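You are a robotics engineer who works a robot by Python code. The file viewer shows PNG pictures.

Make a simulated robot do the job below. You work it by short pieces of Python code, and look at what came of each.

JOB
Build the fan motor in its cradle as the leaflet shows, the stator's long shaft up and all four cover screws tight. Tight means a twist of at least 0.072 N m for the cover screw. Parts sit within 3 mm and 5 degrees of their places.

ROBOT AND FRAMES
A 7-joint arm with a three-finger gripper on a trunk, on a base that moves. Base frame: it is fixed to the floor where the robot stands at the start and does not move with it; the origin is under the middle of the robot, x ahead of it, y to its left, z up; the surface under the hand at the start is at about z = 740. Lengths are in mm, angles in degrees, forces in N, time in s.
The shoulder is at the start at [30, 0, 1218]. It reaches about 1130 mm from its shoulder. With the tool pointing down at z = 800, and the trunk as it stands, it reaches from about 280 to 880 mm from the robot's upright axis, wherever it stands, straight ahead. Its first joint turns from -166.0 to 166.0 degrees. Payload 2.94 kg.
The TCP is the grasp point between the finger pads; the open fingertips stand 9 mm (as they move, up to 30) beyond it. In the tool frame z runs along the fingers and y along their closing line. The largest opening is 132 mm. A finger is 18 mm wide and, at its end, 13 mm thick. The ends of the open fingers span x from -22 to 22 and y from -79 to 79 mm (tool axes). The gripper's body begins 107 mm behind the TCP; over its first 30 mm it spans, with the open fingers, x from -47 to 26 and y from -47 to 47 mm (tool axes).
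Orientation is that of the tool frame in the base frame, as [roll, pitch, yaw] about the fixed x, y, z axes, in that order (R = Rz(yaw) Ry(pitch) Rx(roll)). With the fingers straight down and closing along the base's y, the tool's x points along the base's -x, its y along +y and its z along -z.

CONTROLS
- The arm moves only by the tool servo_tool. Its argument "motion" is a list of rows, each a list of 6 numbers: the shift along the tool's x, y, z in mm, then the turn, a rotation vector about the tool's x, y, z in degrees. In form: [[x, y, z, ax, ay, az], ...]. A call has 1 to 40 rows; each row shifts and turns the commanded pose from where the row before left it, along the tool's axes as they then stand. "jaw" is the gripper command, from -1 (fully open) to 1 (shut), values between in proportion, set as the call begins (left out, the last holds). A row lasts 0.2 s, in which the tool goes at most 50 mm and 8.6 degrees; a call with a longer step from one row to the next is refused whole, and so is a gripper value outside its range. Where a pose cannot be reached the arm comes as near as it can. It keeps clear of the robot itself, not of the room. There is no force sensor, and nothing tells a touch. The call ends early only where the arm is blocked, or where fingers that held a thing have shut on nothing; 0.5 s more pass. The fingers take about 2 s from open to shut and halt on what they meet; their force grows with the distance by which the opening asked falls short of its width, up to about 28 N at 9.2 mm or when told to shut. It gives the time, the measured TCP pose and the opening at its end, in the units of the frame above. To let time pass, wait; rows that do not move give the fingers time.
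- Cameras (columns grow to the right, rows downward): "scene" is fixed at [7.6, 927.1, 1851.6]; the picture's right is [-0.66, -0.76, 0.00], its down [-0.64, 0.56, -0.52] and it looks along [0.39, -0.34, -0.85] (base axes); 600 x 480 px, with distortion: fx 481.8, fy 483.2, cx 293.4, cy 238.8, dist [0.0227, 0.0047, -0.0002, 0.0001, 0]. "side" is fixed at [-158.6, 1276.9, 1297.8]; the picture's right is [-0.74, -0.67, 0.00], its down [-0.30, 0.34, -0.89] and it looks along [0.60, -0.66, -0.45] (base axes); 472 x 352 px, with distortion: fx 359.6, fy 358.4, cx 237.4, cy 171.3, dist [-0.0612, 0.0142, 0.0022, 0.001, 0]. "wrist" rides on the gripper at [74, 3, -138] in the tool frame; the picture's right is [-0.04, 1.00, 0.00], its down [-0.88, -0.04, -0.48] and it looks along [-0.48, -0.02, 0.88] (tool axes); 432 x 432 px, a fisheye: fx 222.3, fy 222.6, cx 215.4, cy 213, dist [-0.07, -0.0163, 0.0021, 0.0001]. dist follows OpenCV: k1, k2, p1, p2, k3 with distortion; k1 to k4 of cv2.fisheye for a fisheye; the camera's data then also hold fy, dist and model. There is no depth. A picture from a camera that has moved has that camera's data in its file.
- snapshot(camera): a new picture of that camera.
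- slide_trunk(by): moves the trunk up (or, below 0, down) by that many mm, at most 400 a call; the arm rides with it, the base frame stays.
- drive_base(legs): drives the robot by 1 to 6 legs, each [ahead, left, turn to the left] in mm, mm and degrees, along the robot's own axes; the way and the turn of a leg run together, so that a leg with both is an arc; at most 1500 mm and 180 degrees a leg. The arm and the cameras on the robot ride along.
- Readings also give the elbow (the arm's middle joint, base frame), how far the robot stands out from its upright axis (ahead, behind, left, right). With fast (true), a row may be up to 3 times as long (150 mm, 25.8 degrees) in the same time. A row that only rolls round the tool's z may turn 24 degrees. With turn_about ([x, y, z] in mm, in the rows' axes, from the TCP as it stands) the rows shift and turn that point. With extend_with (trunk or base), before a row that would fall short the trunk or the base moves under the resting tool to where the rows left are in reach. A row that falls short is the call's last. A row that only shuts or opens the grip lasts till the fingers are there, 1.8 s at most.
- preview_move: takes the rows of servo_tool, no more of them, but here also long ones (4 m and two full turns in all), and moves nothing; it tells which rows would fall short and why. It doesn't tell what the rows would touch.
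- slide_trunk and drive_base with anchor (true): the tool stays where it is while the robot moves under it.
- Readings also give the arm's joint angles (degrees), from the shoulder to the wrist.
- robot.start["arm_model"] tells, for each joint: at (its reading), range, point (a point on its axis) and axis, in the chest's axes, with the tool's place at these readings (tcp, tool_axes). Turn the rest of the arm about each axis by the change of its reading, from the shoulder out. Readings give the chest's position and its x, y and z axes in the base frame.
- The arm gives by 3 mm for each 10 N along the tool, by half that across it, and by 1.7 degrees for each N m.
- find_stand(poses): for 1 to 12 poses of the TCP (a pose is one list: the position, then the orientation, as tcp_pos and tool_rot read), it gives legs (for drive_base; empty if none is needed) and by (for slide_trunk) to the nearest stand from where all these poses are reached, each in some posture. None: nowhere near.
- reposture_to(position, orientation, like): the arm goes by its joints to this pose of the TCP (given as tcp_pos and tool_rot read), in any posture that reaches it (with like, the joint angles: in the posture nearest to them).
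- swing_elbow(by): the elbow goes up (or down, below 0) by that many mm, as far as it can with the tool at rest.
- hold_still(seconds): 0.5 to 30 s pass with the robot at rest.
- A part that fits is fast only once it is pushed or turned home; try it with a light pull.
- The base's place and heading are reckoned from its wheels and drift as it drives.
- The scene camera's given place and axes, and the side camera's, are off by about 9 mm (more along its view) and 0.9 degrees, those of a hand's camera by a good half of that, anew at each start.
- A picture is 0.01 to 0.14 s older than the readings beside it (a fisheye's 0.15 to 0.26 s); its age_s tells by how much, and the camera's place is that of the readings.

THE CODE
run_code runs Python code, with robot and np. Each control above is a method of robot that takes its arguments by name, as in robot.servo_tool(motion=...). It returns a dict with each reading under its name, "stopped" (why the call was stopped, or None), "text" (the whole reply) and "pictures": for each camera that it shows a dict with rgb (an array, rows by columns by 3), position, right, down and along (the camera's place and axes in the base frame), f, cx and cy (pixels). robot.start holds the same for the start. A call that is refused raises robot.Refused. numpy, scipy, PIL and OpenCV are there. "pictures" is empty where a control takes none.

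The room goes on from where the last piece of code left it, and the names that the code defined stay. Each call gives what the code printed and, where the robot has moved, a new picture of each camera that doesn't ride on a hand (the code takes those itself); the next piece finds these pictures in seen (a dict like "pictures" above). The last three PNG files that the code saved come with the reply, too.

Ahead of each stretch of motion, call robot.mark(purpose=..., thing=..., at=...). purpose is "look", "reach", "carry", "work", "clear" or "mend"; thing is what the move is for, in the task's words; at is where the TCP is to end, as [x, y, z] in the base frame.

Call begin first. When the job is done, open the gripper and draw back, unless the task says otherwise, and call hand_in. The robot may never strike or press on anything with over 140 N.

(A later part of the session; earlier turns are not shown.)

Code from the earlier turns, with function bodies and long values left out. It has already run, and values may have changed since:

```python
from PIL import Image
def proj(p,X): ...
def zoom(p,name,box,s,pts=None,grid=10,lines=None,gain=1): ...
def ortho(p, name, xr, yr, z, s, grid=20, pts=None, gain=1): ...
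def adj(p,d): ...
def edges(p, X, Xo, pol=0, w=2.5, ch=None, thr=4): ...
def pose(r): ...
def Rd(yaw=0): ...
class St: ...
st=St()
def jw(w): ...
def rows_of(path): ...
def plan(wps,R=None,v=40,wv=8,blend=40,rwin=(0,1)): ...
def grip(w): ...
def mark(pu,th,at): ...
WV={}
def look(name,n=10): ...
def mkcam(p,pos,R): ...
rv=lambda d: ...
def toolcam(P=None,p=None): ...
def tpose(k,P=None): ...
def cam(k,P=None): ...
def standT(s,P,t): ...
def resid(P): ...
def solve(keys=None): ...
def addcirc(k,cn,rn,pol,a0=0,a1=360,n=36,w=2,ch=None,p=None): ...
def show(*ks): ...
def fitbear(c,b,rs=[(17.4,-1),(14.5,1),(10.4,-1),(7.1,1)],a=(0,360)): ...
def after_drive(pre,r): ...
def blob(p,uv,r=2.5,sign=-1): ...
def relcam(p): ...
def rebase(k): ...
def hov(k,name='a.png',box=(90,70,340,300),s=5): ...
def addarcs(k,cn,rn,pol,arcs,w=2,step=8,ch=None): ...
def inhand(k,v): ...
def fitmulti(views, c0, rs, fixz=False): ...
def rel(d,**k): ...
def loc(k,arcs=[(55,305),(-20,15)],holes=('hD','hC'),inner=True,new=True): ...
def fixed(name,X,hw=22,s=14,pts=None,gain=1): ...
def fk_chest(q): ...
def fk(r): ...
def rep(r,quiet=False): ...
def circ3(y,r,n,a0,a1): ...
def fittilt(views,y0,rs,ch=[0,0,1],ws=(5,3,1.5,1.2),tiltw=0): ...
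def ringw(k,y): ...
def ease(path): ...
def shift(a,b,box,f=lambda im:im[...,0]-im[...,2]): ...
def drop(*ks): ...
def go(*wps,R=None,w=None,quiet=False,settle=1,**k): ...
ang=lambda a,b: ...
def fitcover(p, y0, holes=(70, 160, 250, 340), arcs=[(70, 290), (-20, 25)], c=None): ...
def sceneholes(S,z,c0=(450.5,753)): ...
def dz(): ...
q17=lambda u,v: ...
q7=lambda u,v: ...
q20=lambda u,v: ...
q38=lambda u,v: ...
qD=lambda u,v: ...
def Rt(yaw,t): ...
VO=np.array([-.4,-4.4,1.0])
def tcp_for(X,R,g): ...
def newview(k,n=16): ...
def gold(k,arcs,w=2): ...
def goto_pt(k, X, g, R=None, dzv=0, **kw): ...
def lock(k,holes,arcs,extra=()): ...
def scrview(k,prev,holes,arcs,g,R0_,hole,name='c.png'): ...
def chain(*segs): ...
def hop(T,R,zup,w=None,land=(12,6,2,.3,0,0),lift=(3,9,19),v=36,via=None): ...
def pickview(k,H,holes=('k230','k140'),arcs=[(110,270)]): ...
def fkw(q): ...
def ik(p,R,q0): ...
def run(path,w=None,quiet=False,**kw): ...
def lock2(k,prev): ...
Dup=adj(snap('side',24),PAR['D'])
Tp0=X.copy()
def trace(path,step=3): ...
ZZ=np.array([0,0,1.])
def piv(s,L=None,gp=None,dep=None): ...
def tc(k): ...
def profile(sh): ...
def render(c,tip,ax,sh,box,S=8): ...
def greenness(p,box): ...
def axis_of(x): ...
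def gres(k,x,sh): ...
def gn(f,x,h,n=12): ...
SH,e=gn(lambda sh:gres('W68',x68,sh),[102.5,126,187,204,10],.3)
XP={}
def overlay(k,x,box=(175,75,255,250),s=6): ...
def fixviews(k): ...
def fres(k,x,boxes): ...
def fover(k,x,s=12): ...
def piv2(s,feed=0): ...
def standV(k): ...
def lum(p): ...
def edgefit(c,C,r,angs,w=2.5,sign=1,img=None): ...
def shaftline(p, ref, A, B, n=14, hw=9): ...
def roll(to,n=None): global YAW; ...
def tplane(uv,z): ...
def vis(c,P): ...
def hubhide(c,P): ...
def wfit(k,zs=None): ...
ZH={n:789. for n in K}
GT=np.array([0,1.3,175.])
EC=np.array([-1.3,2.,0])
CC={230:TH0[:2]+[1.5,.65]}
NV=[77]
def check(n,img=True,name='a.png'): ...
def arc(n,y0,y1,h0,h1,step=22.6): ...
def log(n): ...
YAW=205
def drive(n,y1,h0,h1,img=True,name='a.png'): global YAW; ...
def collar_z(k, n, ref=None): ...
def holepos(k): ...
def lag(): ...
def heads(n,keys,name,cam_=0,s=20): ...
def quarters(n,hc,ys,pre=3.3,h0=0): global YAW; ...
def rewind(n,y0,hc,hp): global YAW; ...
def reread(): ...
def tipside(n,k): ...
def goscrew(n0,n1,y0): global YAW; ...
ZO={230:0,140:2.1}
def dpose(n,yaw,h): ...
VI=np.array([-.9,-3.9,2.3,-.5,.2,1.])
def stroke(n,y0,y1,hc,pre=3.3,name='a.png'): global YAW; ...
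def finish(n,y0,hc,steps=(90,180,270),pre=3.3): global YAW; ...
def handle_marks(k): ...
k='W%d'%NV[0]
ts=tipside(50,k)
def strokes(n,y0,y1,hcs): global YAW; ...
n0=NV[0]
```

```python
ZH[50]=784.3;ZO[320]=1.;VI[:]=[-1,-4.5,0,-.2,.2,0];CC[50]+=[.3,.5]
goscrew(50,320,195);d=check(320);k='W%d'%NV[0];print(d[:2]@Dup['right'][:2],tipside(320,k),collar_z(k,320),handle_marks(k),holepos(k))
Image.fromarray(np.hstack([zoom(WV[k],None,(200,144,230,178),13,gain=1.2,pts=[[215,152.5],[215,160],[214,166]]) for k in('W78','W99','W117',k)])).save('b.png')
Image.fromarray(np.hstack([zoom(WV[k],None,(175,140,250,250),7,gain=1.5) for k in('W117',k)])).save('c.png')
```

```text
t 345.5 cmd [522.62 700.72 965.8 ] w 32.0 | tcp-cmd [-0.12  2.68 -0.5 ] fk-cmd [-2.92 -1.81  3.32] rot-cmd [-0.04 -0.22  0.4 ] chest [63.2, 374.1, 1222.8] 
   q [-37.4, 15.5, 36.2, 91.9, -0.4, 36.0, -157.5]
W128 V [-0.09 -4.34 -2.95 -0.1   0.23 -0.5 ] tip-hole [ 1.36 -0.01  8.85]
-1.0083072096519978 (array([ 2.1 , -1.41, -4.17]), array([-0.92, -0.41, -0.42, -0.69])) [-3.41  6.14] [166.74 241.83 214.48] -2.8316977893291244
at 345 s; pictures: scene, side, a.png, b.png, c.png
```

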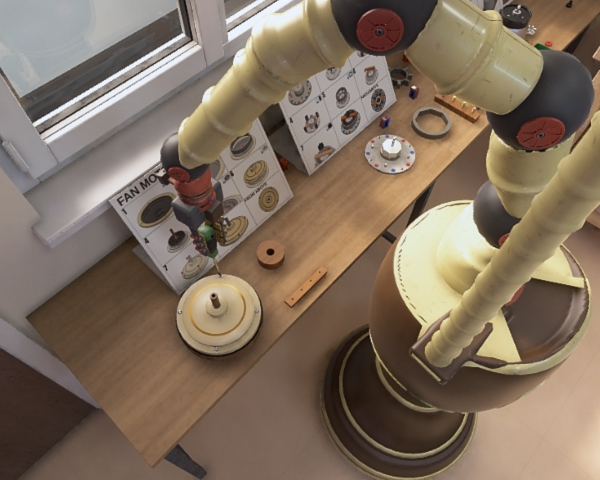

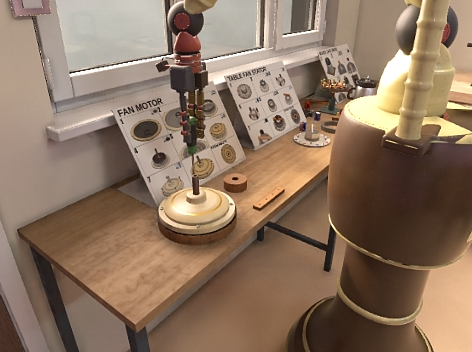

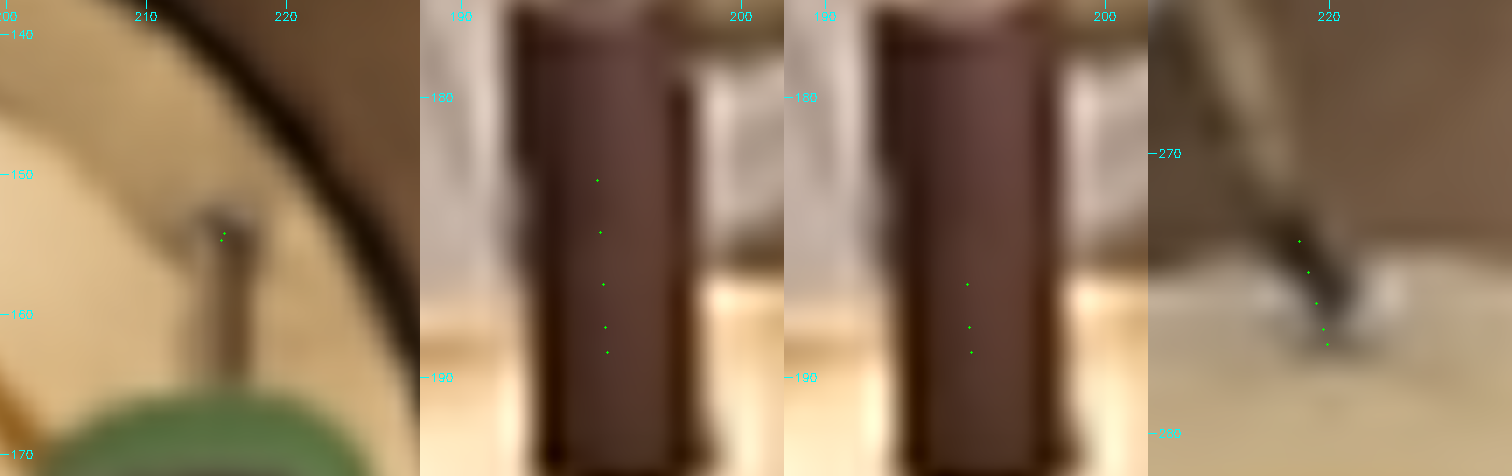

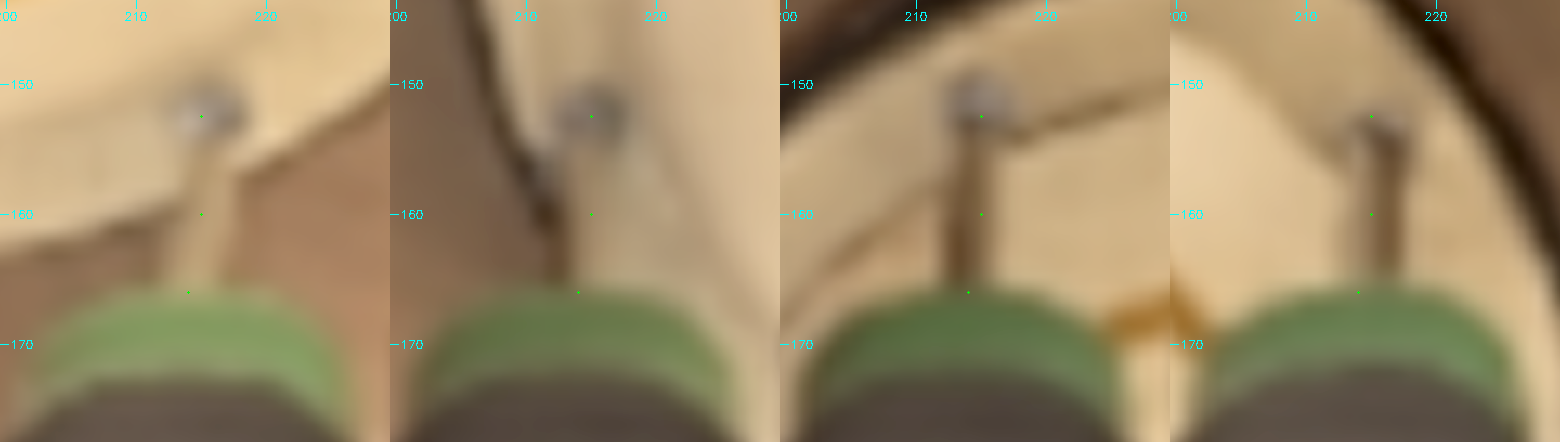

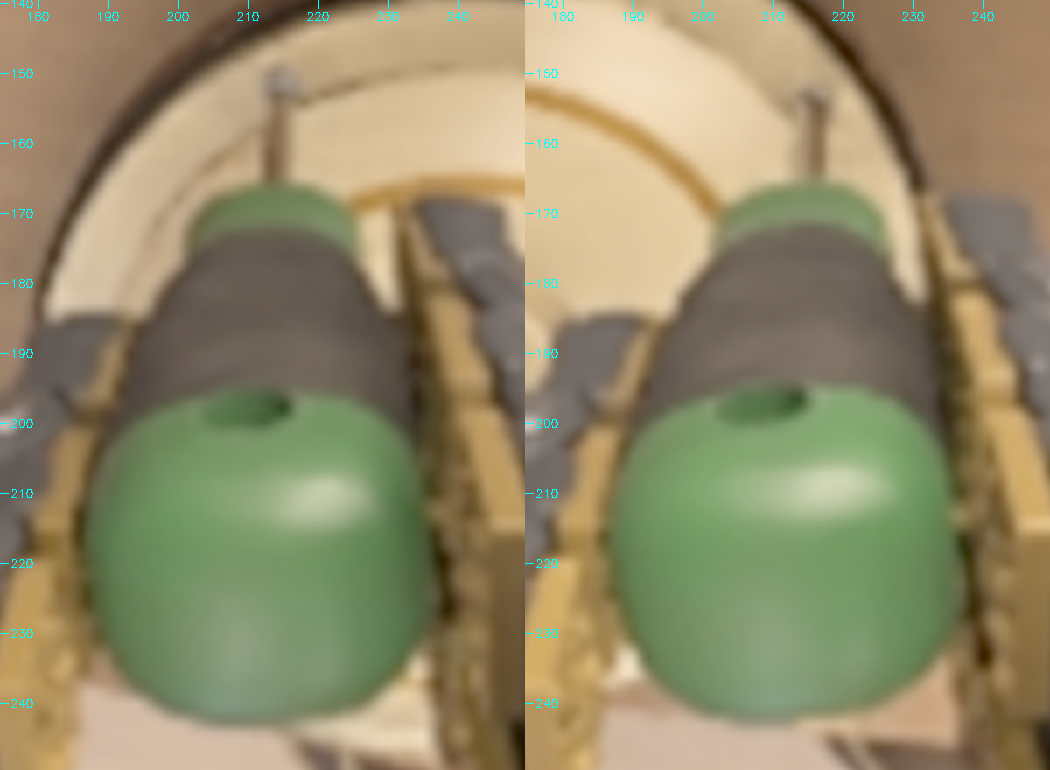

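```python
GT[1]=1.7;CC[320]+=[-.9,-.3];ZO[320]=2.
EC[1]+=.4;CC[320]+=(Rd(195)@[0,.4,0])[:2]
mark('work','cover screw',dpose(320,-120,-1.5)[0])
run([dpose(320,195,h) for h in(10,7,4.5,3.5,3.5)],quiet=True);VI[2]=1.5;d0=check(320,name='b.png');k='W%d'%NV[0];ts=tipside(320,k);print(ts,collar_z(k,320),st.r['tcp_pos'],dz())
if abs(np.median(ts[1])-.4)<1.2 and np.hypot(*d0[:2])<1.8:
    VI[5]=1.2;d=drive(320,-120,3.3,2.1);print(lag(),collar_z('W%d'%NV[0],320))
```

```text
W129 V [-1.64 -5.4   0.08 -0.02  0.49 -0.12] tip-hole [-1.77 -1.52  4.39]
(array([ 1.4 , -1.61, -1.81]), array([2.02, 1.44, 0.78, 0.26])) [-2.3   0.19] [520.3, 703.4, 959.3] 1.0
at 347 s; pictures: scene, side, b.png
```

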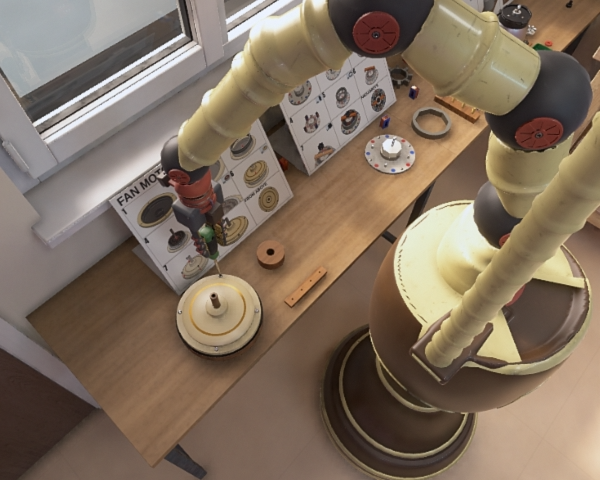

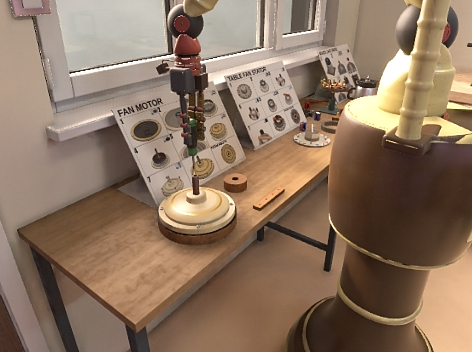

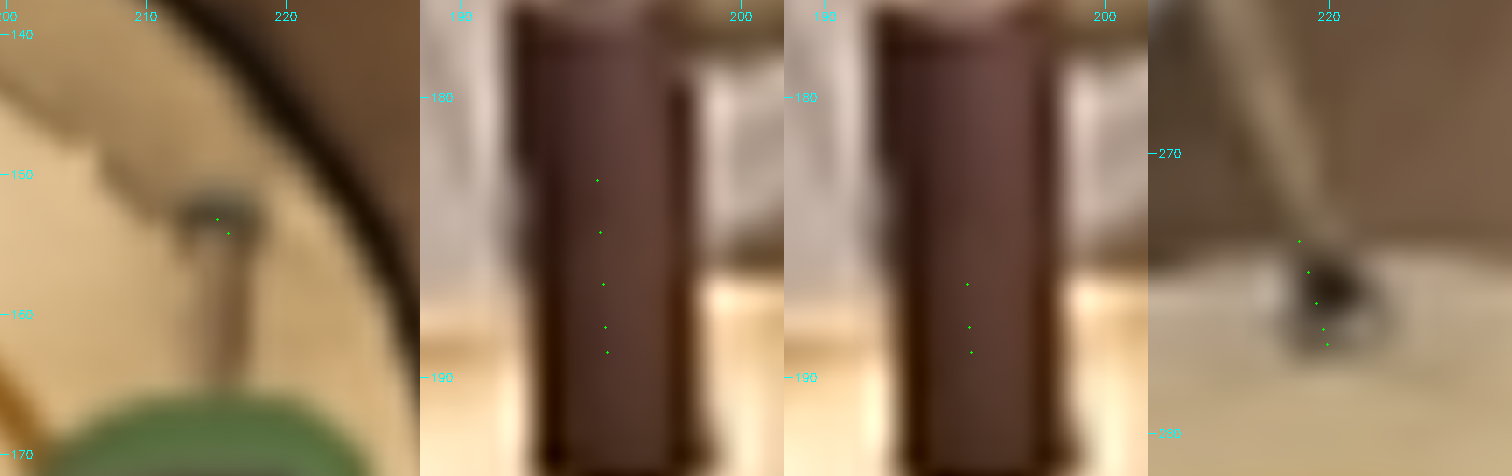

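```python
CC[320]+=[.4,.4];ZO[320]=1.;VI[5]=1.2
p=[dpose(320,195,3.2)]+arc(320,195,-120,3.1,2.1);run(p+[p[-1]]*2);YAW=-120;d=check(320);k='W%d'%NV[0];print(lag(),collar_z(k,320),tipside(320,k)[1],holepos(k))
```

```text
t 350.0 cmd [519.83 700.9  955.9 ] w 32.0 | tcp-cmd [0.07 2.5  2.5 ] fk-cmd [-2.24  0.94  7.34] rot-cmd [-0.35  0.2   0.5 ] chest [62.9, 374.9, 1222.9] 
   q [-37.7, 16.2, 36.4, 91.5, -0.4, 35.9, 157.5]
W130 V [-0.57 -6.06  2.67 -0.12  0.2   1.6 ] tip-hole [-0.34 -1.56  4.57]
(0.499997969210407, 0.6408632871117053) [-2.51 -2.08] [ 0.86  0.23 -0.62 -0.91] -0.9499806782940258
at 350 s; pictures: scene, side, a.png
```

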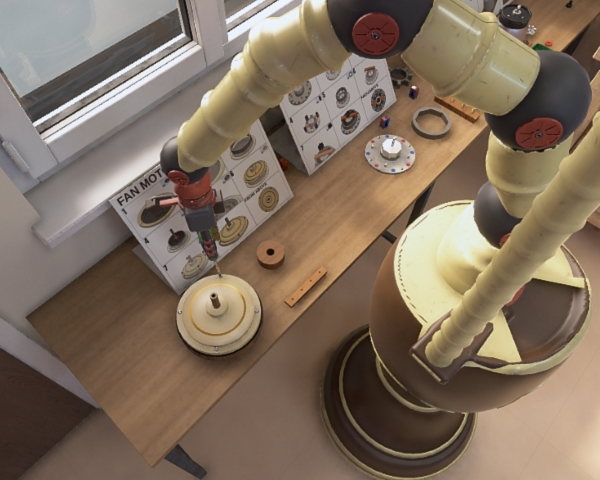

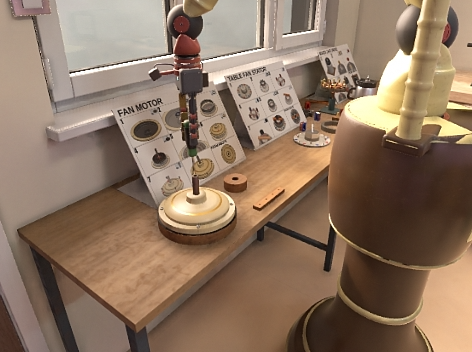

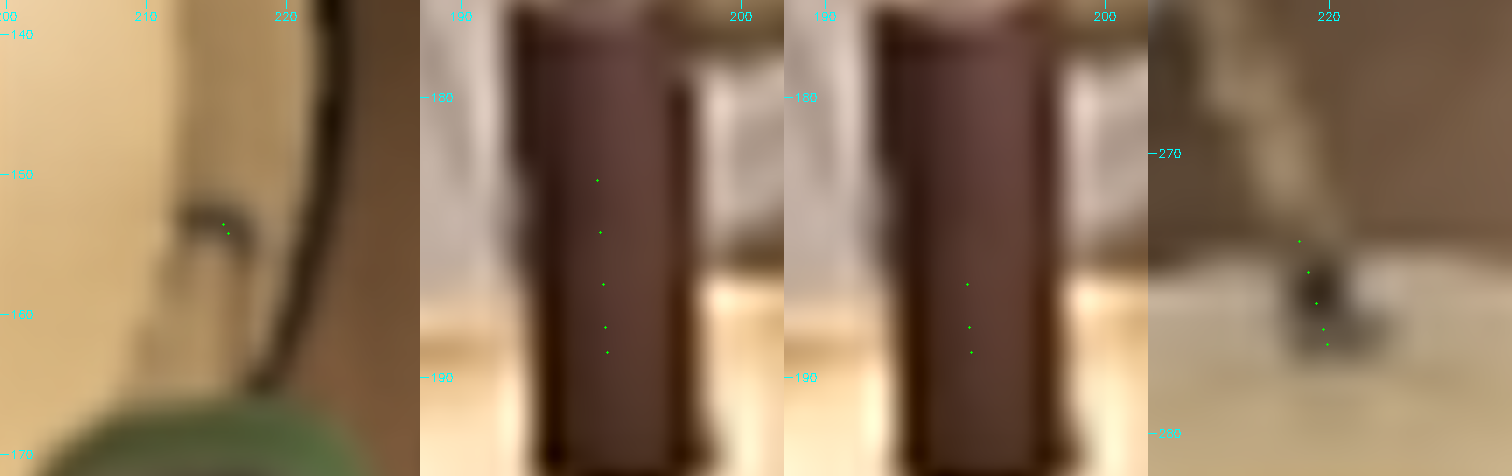

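```python
lag0=lag
def lag(): return tuple(a-.3 for a in lag0())
n0=NV[0]
strokes(320,150,-120,(5.2,4.6,4.0))
heads(320,['up']+['W%d'%i for i in range(n0-1,NV[0]+1)],'b.png',1,22)
```

```text
W131 V [ 1.43 -3.84  2.41 -0.18  0.24  3.01] tip-hole [1.57 0.49 3.51]
   collar [-2.48 -2.52] tcp 959.0 dz 3.9 lag [-0.1  -0.12] hole -1.2 [-37.6, 16.2, 36.4, 91.6, -0.2, 35.6, 157.7]
W132 V [ 2.52 -3.3   2.46 -0.17  0.45  1.77] tip-hole [1.98 1.04 2.96]
   collar [-2.81 -3.12] tcp 959.2 dz 4.7 lag [-0.1  -0.18] hole -2.0 [-37.5, 17.0, 35.2, 92.4, 0.0, 35.3, 157.5]
W133 V [ 0.36 -4.02  2.56 -0.16 -0.02  1.06] tip-hole [1.22 0.36 2.46]
   collar [-1.91 -4.39] tcp 957.9 dz 4.0 lag [0.2  0.06] hole -1.2 [-37.6, 16.5, 36.0, 92.1, -0.3, 35.1, 157.6]
   LOOK
at 369 s; pictures: scene, side, a.png, b.png
```

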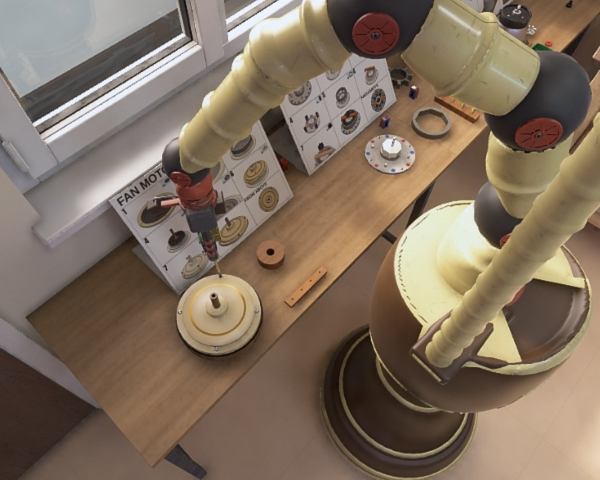

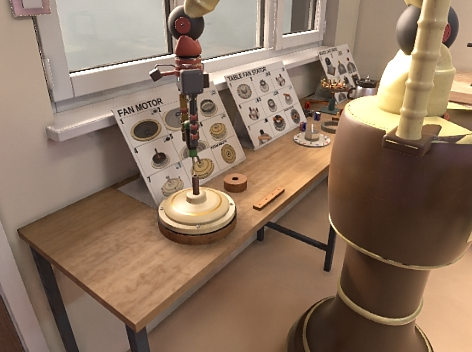

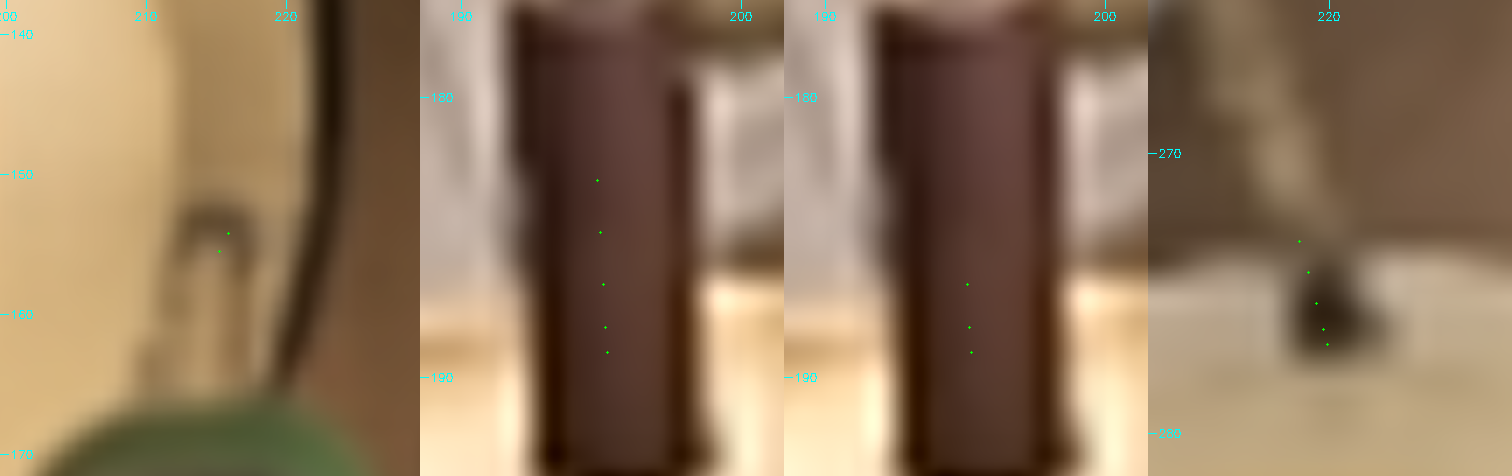

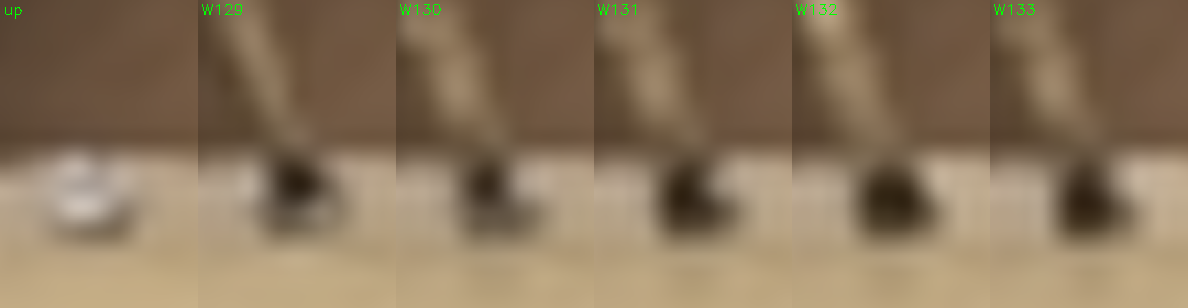

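```python
n0=NV[0];CC[320]+=[-.3,0]
strokes(320,150,-120,(3.2,))
if sum(lag())<.8: strokes(320,150,-120,(2.6,))
if sum(lag())<.8: print(finish(320,150,2.0,steps=(135,190,230,270)))
heads(320,['W%d'%i for i in range(n0,NV[0]+1)],'b.png',1,22)
Image.fromarray(np.hstack([zoom(WV['W%d'%i],None,(175,140,250,250),5,gain=1.5) for i in range(max(n0,NV[0]-3),NV[0]+1)])).save('c.png')
```

```text
W134 V [ 1.7  -3.41  2.67 -0.07  0.12  1.3 ] tip-hole [1.84 1.23 1.77]
   collar [-2.52 -4.74] tcp 957.3 dz 4.2 lag [-0.   -0.08] hole -1.9 [-37.5, 16.6, 36.0, 92.0, 0.0, 35.3, 157.4]
W135 V [ 1.32 -4.18  2.8   0.04  0.14  7.51] tip-hole [1.54 0.91 1.29]
   collar [-2.24 -4.85] tcp 956.2 dz 3.7 lag [-0.1  -0.05] hole 1.2 [-37.4, 16.6, 36.1, 92.0, 0.2, 35.1, 157.1]
   LOOK
W136 V [ 0.82 -2.72  3.19 -0.08  0.31  2.16] tip-hole [-0.94 -0.47  1.38]
   yaw 15 hole -0.9 lag [0.2  0.02] collar [ 4.5  -4.38] tcp 955.9
W137 V [ 0.62 -3.88  3.28 -0.14 -0.1   5.4 ] tip-hole [-0.19 -0.35  1.34]
   yaw -40 hole -2.6 lag [0.6  0.53] collar [ 2.74 -5.97] tcp 955.1
W138 V [ 1.19 -3.81  3.32 -0.42  0.23  6.27] tip-hole [ 0.11 -0.31  1.29]
   yaw -80 hole -2.9 lag [1.3  1.29] collar [-0.37 -6.65] tcp 956.0
   held [1.   1.01]
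True
at 390 s; pictures: scene, side, a.png, b.png, c.png
```

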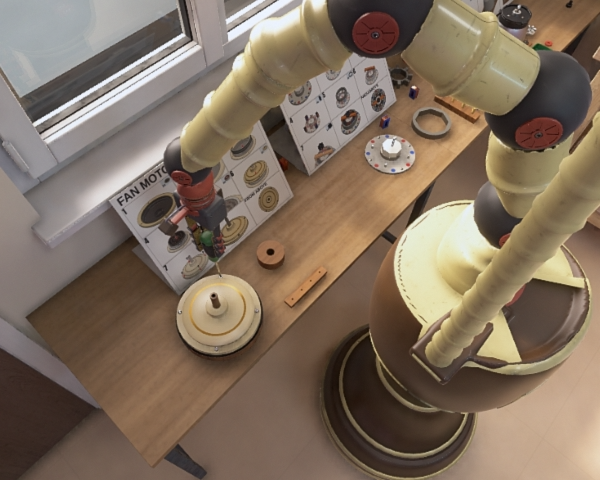

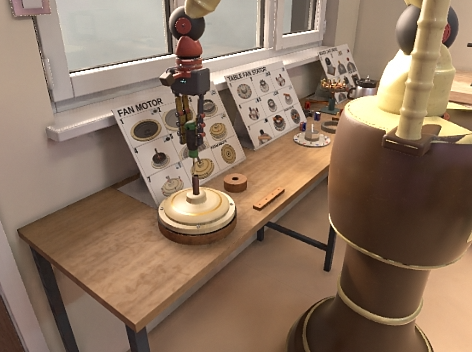

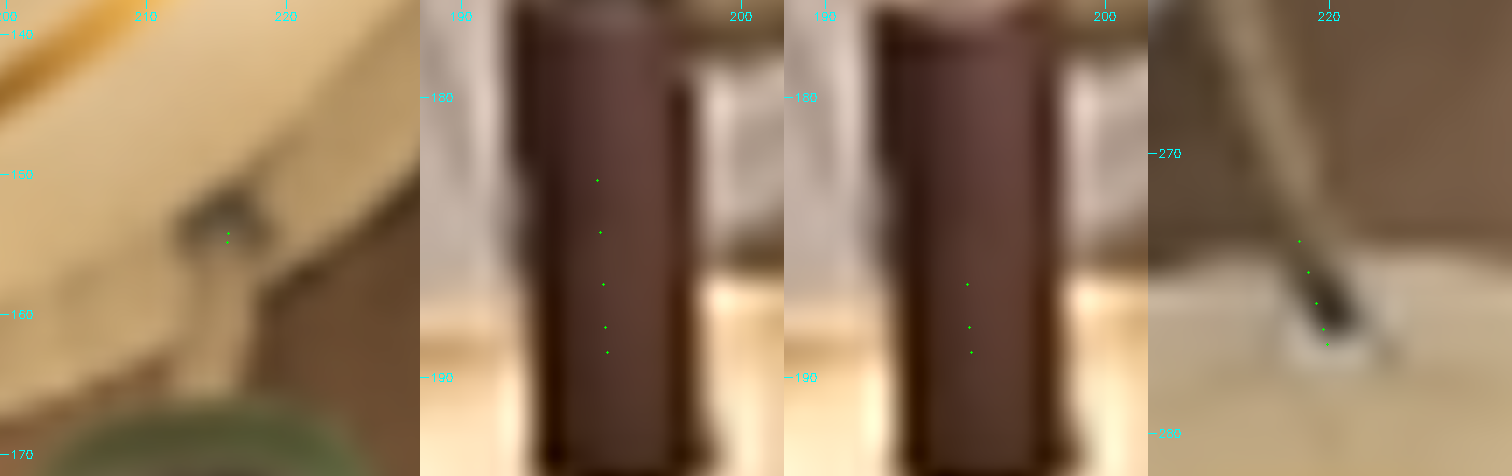

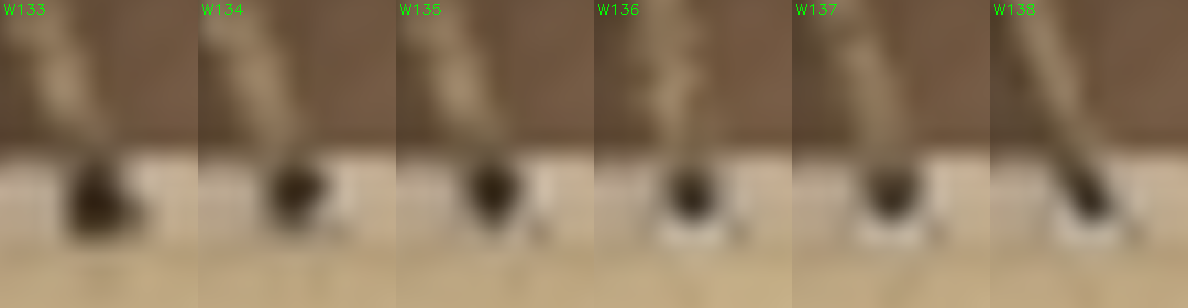

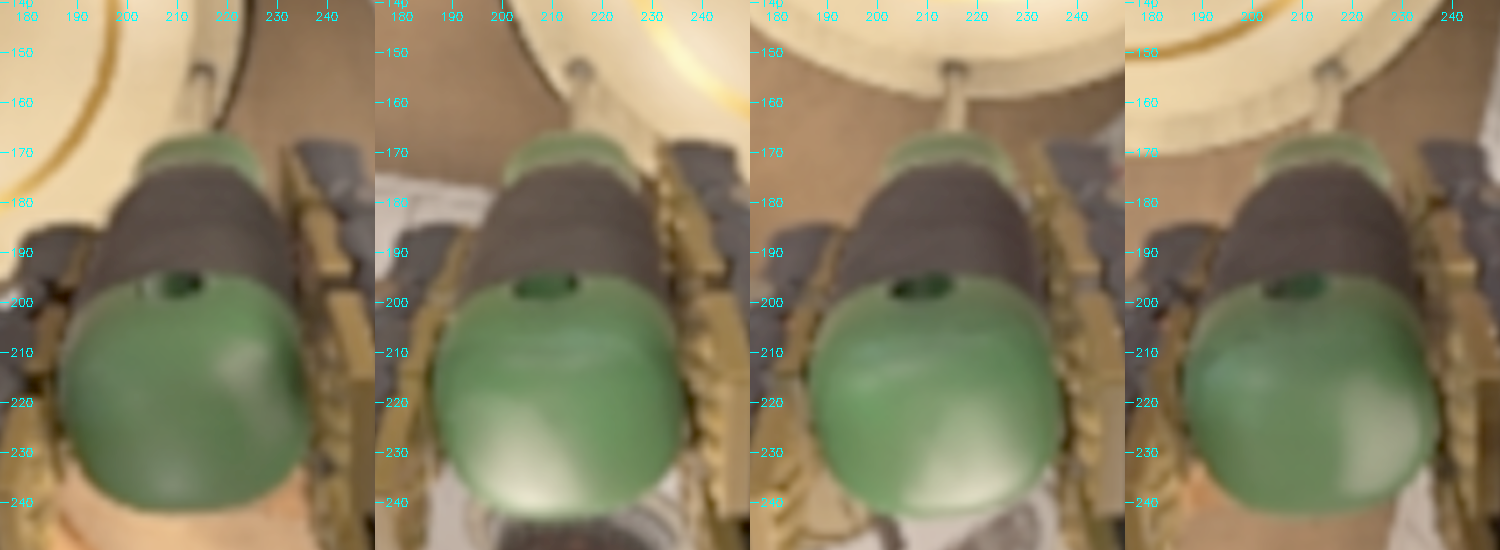

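```python
ZH[320]=784.3
UB=np.array([np.cos(np.radians(9.6)),np.sin(np.radians(9.6)),0]);gp3=np.array([.5,0,10.]);L3=163.
def lay(s,up=0):
    e=np.radians(70+(7.7-70)*s);R=Rt(9.6,-20*max(0,1-s/.85));tip=np.array([401,164.6,738+1.2*s+up])-UB*10*(1-s)
    return tcp_for(tip+L3*(UB*np.cos(e)+ZZ*np.sin(e)),R,gp3),R
print(lay(0)[0],lay(1)[0]);T,R=lay(0,6);a=st.cp.copy()
path=chain([(a+ZZ*z,st.cR) for z in(4,11,22)],([a+[0,-25,42],T+[0,50,45],T+[0,0,6]],R,dict(v=40)),[(T+ZZ*1.5,R),(T,R),(T,R)])
for p,Q in path[::2]: print(np.round(p),np.round(p+VO+Q@GT))
trace(path+[lay(s) for s in np.linspace(0,1,10)],4)
```

```text
[450.34 177.28 899.4 ] [561.16 196.02 770.04]
[518. 700. 956.] [519. 695. 784.]
[518. 700. 974.] [519. 695. 802.]
[515. 658. 991.] [512. 657. 819.]
[504. 583. 985.] [492. 585. 814.]
[493. 507. 978.] [471. 511. 807.]
[481. 432. 970.] [450. 435. 801.]
[470. 356. 963.] [430. 357. 796.]
[458. 280. 956.] [410. 277. 790.]
[450. 208. 935.] [395. 199. 772.]
[450. 177. 911.] [392. 165. 750.]
[450. 177. 905.] [392. 165. 744.]
0 [518. 700. 956.] [-37.  17.  36.  92.  -0.  35. 118.]
4 [515. 658. 991.] [-33.  11.  36.  96.   3.  38. 103.]
8 [493. 507. 978.] [-16.   5.  40. 104.   7.  38.  57.]
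12 [470. 356. 963.] [  3.   6.  41. 105.   1.  42.  18.]
16 [450. 208. 935.] [ 19.  13.  41. 100. -12.  44. -13.]
20 [450. 177. 905.] [ 22.  17.  41.  97. -15.  42. -18.]
24 [486. 183. 882.] [ 21.  20.  42.  95. -12.  37. -20.]
28 [541. 193. 825.] [ 21.  25.  44.  90.  -5.  24. -25.]
31 [561. 196. 770.] [ 20.  32.  46.  86.   0.  17. -30.]
at 390 s; pictures: none, as the robot has not moved
```

```python
mark('carry','screwdriver',lay(1)[0]);run(path)
c=newview('W139');t,R=tpose('W139')
zoom(c,'a.png',(60,30,370,300),3.5,grid=20,pts=proj(c,[t+R@GT,Tp0]))
fixed('b.png',np.array([450.7,753,790.]),hw=48,s=8)
```

```text
t 394.4 cmd [450.34 177.28 905.4 ] w 32.0 | tcp-cmd [ 2.86 -0.58 -1.  ] fk-cmd [-0.45 -2.66  1.76] rot-cmd [0.23 0.34 0.5 ] chest [63.2, 369.9, 1226.9] 
   q [21.6, 17.6, 41.1, 97.6, -15.3, 42.0, -18.5]
at 394 s; pictures: scene, side, a.png, b.png
```

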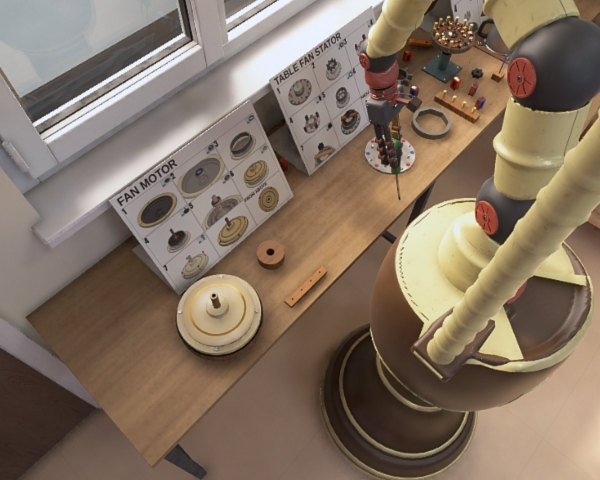

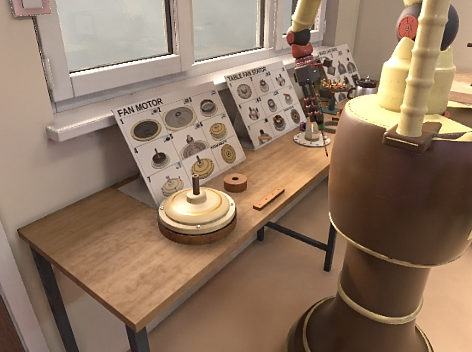

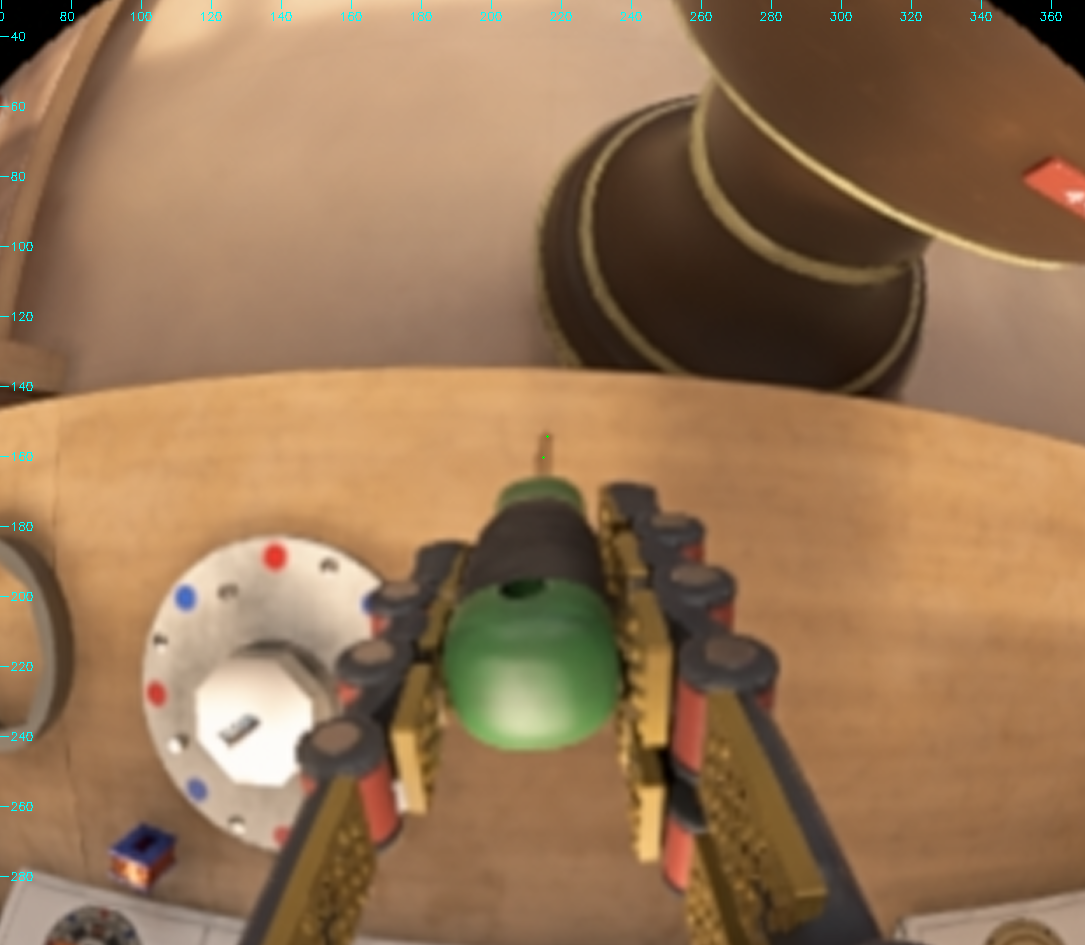

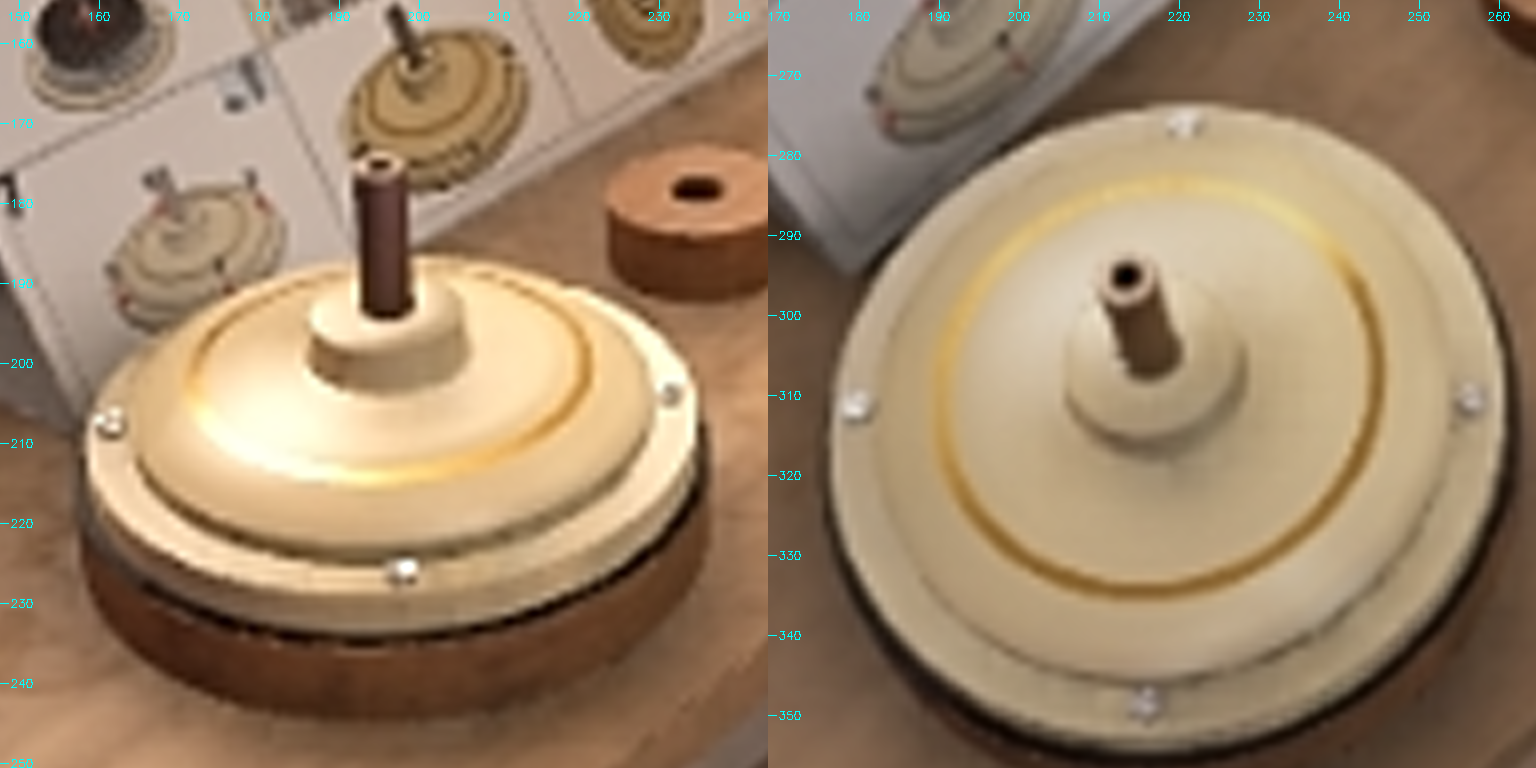

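```python
run([lay(0,u) for u in(4.5,3,2)]+[lay(s,2) for s in(.03,.1,.2,.3,.4,.5,.6,.7,.78,.84,.87,.87)],w=30.2)
c=newview('W140');fixviews('W140')
BOX=(180,100,245,275)
XP['W140'],e=gn(lambda x:gres('W140',x,SH),[-10,0,6,74,0],.3,20);print(XP['W140'],e,axis_of(XP['W140'])[0])
t,R=tpose('W140');print(t+R@axis_of(XP['W140'])[0])
Image.fromarray(overlay('W140',XP['W140'],box=(150,0,290,280),s=4)).save('a.png');Image.fromarray(fover('W140',XP['W140'])).save('b.png')
```

```text
t 397.6 cmd [555.26 195.02 794.42] w 30.7 | tcp-cmd [ 1.34 -1.72  6.78] fk-cmd [-0.92 -3.36  9.69] rot-cmd [-0.82  0.06  0.2 ] chest [60.3, 370.4, 1227.3] 
   q [20.4, 27.7, 45.3, 89.0, -2.5, 17.6, -27.7]
[-2.95 -0.44  7.93 78.93  0.33] 684.9387012627583 [168.79   0.58  41.53]
[388.34 163.04 753.89]
at 398 s; pictures: scene, side, a.png, b.png
```

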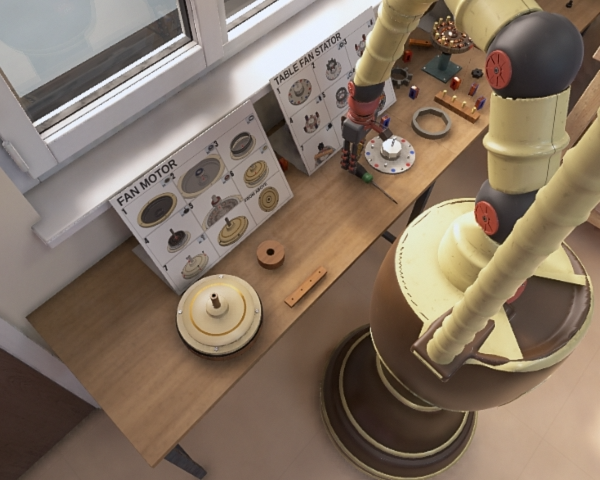

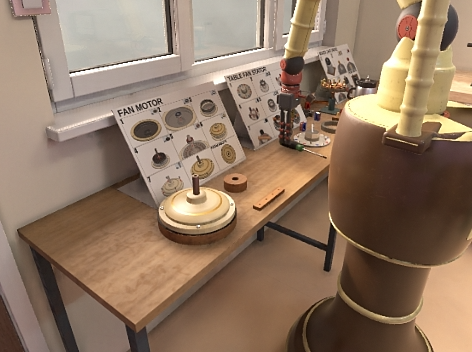

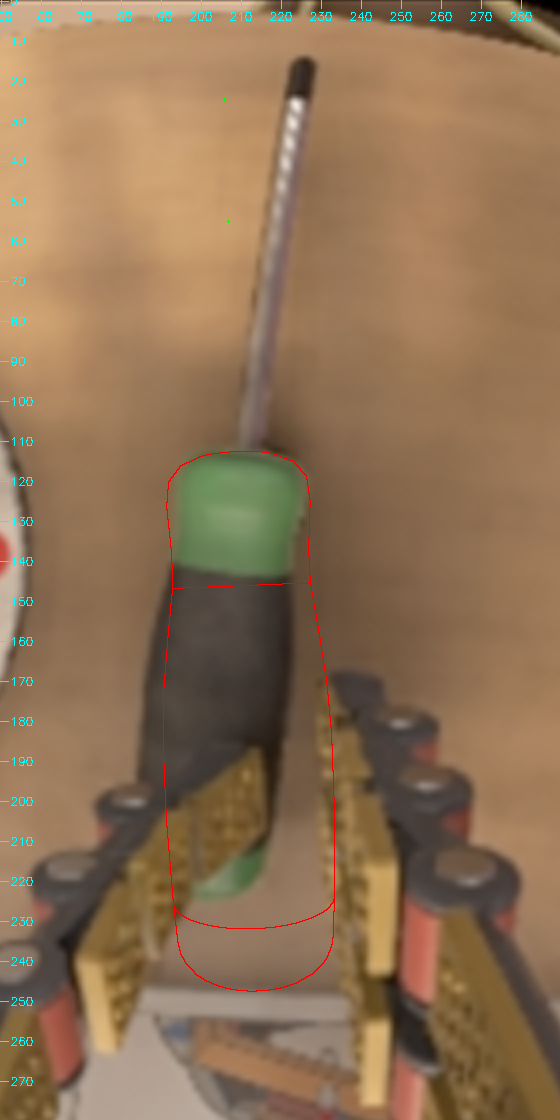

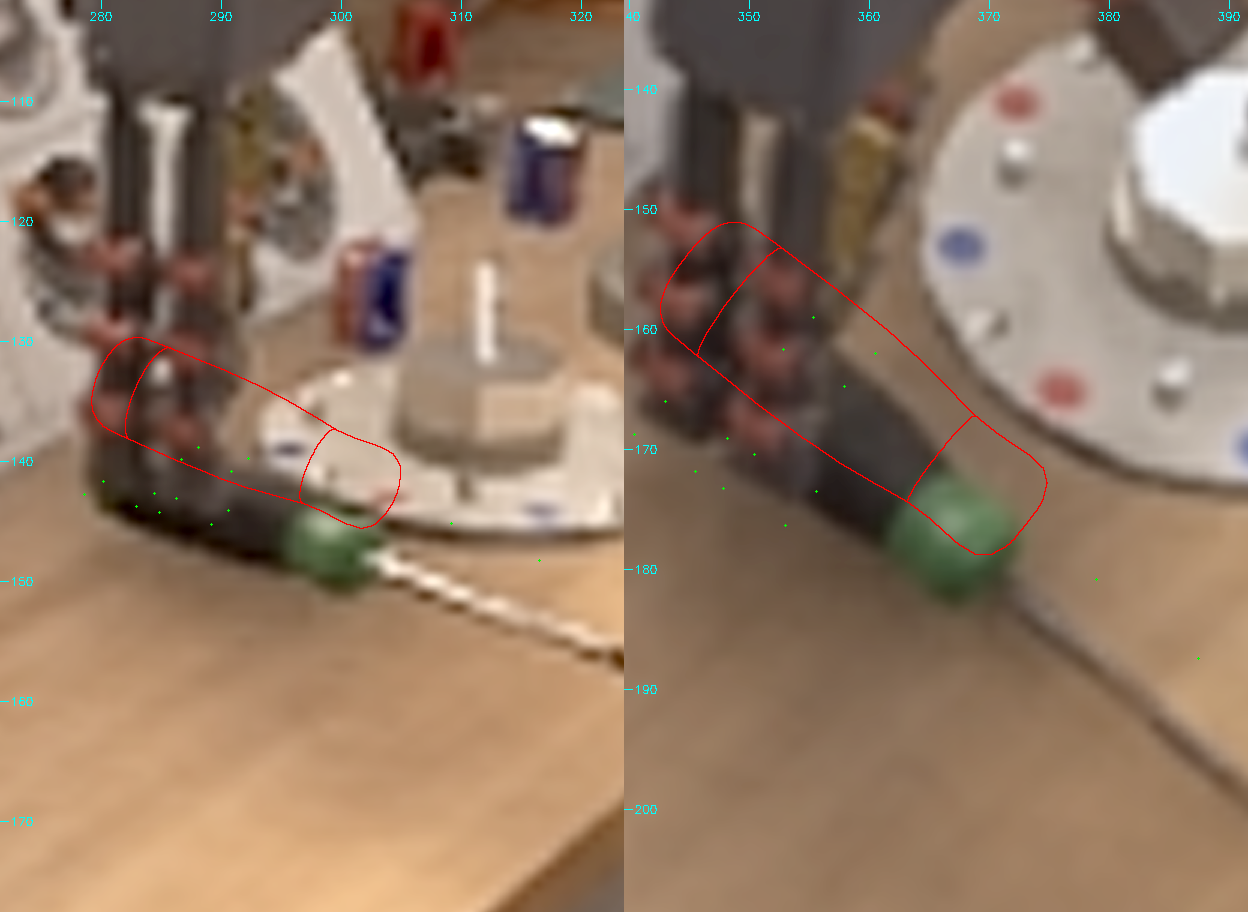

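```python
a=st.cp.copy();yv=st.cR[:,1].copy();mark('clear','screwdriver',a+yv*9+ZZ*45)
run([(a+ZZ*z+yv*y,st.cR) for z,y in((2,0),(5,.5),(8,2),(11,4),(15,6.5),(20,8.5),(28,9),(38,9),(44,9),(45,9),(45,9))])
c=newview('W141')
Image.fromarray(np.hstack([ortho(cam(k),None,(370,650),(110,250),752,3.5,gain=1.4) for k in('W65','W141')])).save('a.png')
fixed('b.png',np.array([503,182,750.]),hw=45,s=8)
zoom(c,'c.png',(120,0,300,280),4,grid=20,gain=1.3)
```

```text
t 401.3 cmd [553.76 203.9  839.42] w 30.5 | tcp-cmd [ 2.64  2.1  -0.02] fk-cmd [ 0.43 -0.82  1.9 ] rot-cmd [-0.02  0.1   0.4 ] chest [63.6, 370.2, 1226.0] 
   q [19.6, 22.6, 44.3, 92.6, -0.2, 20.2, -29.3]
at 401 s; pictures: scene, side, a.png, b.png, c.png
```

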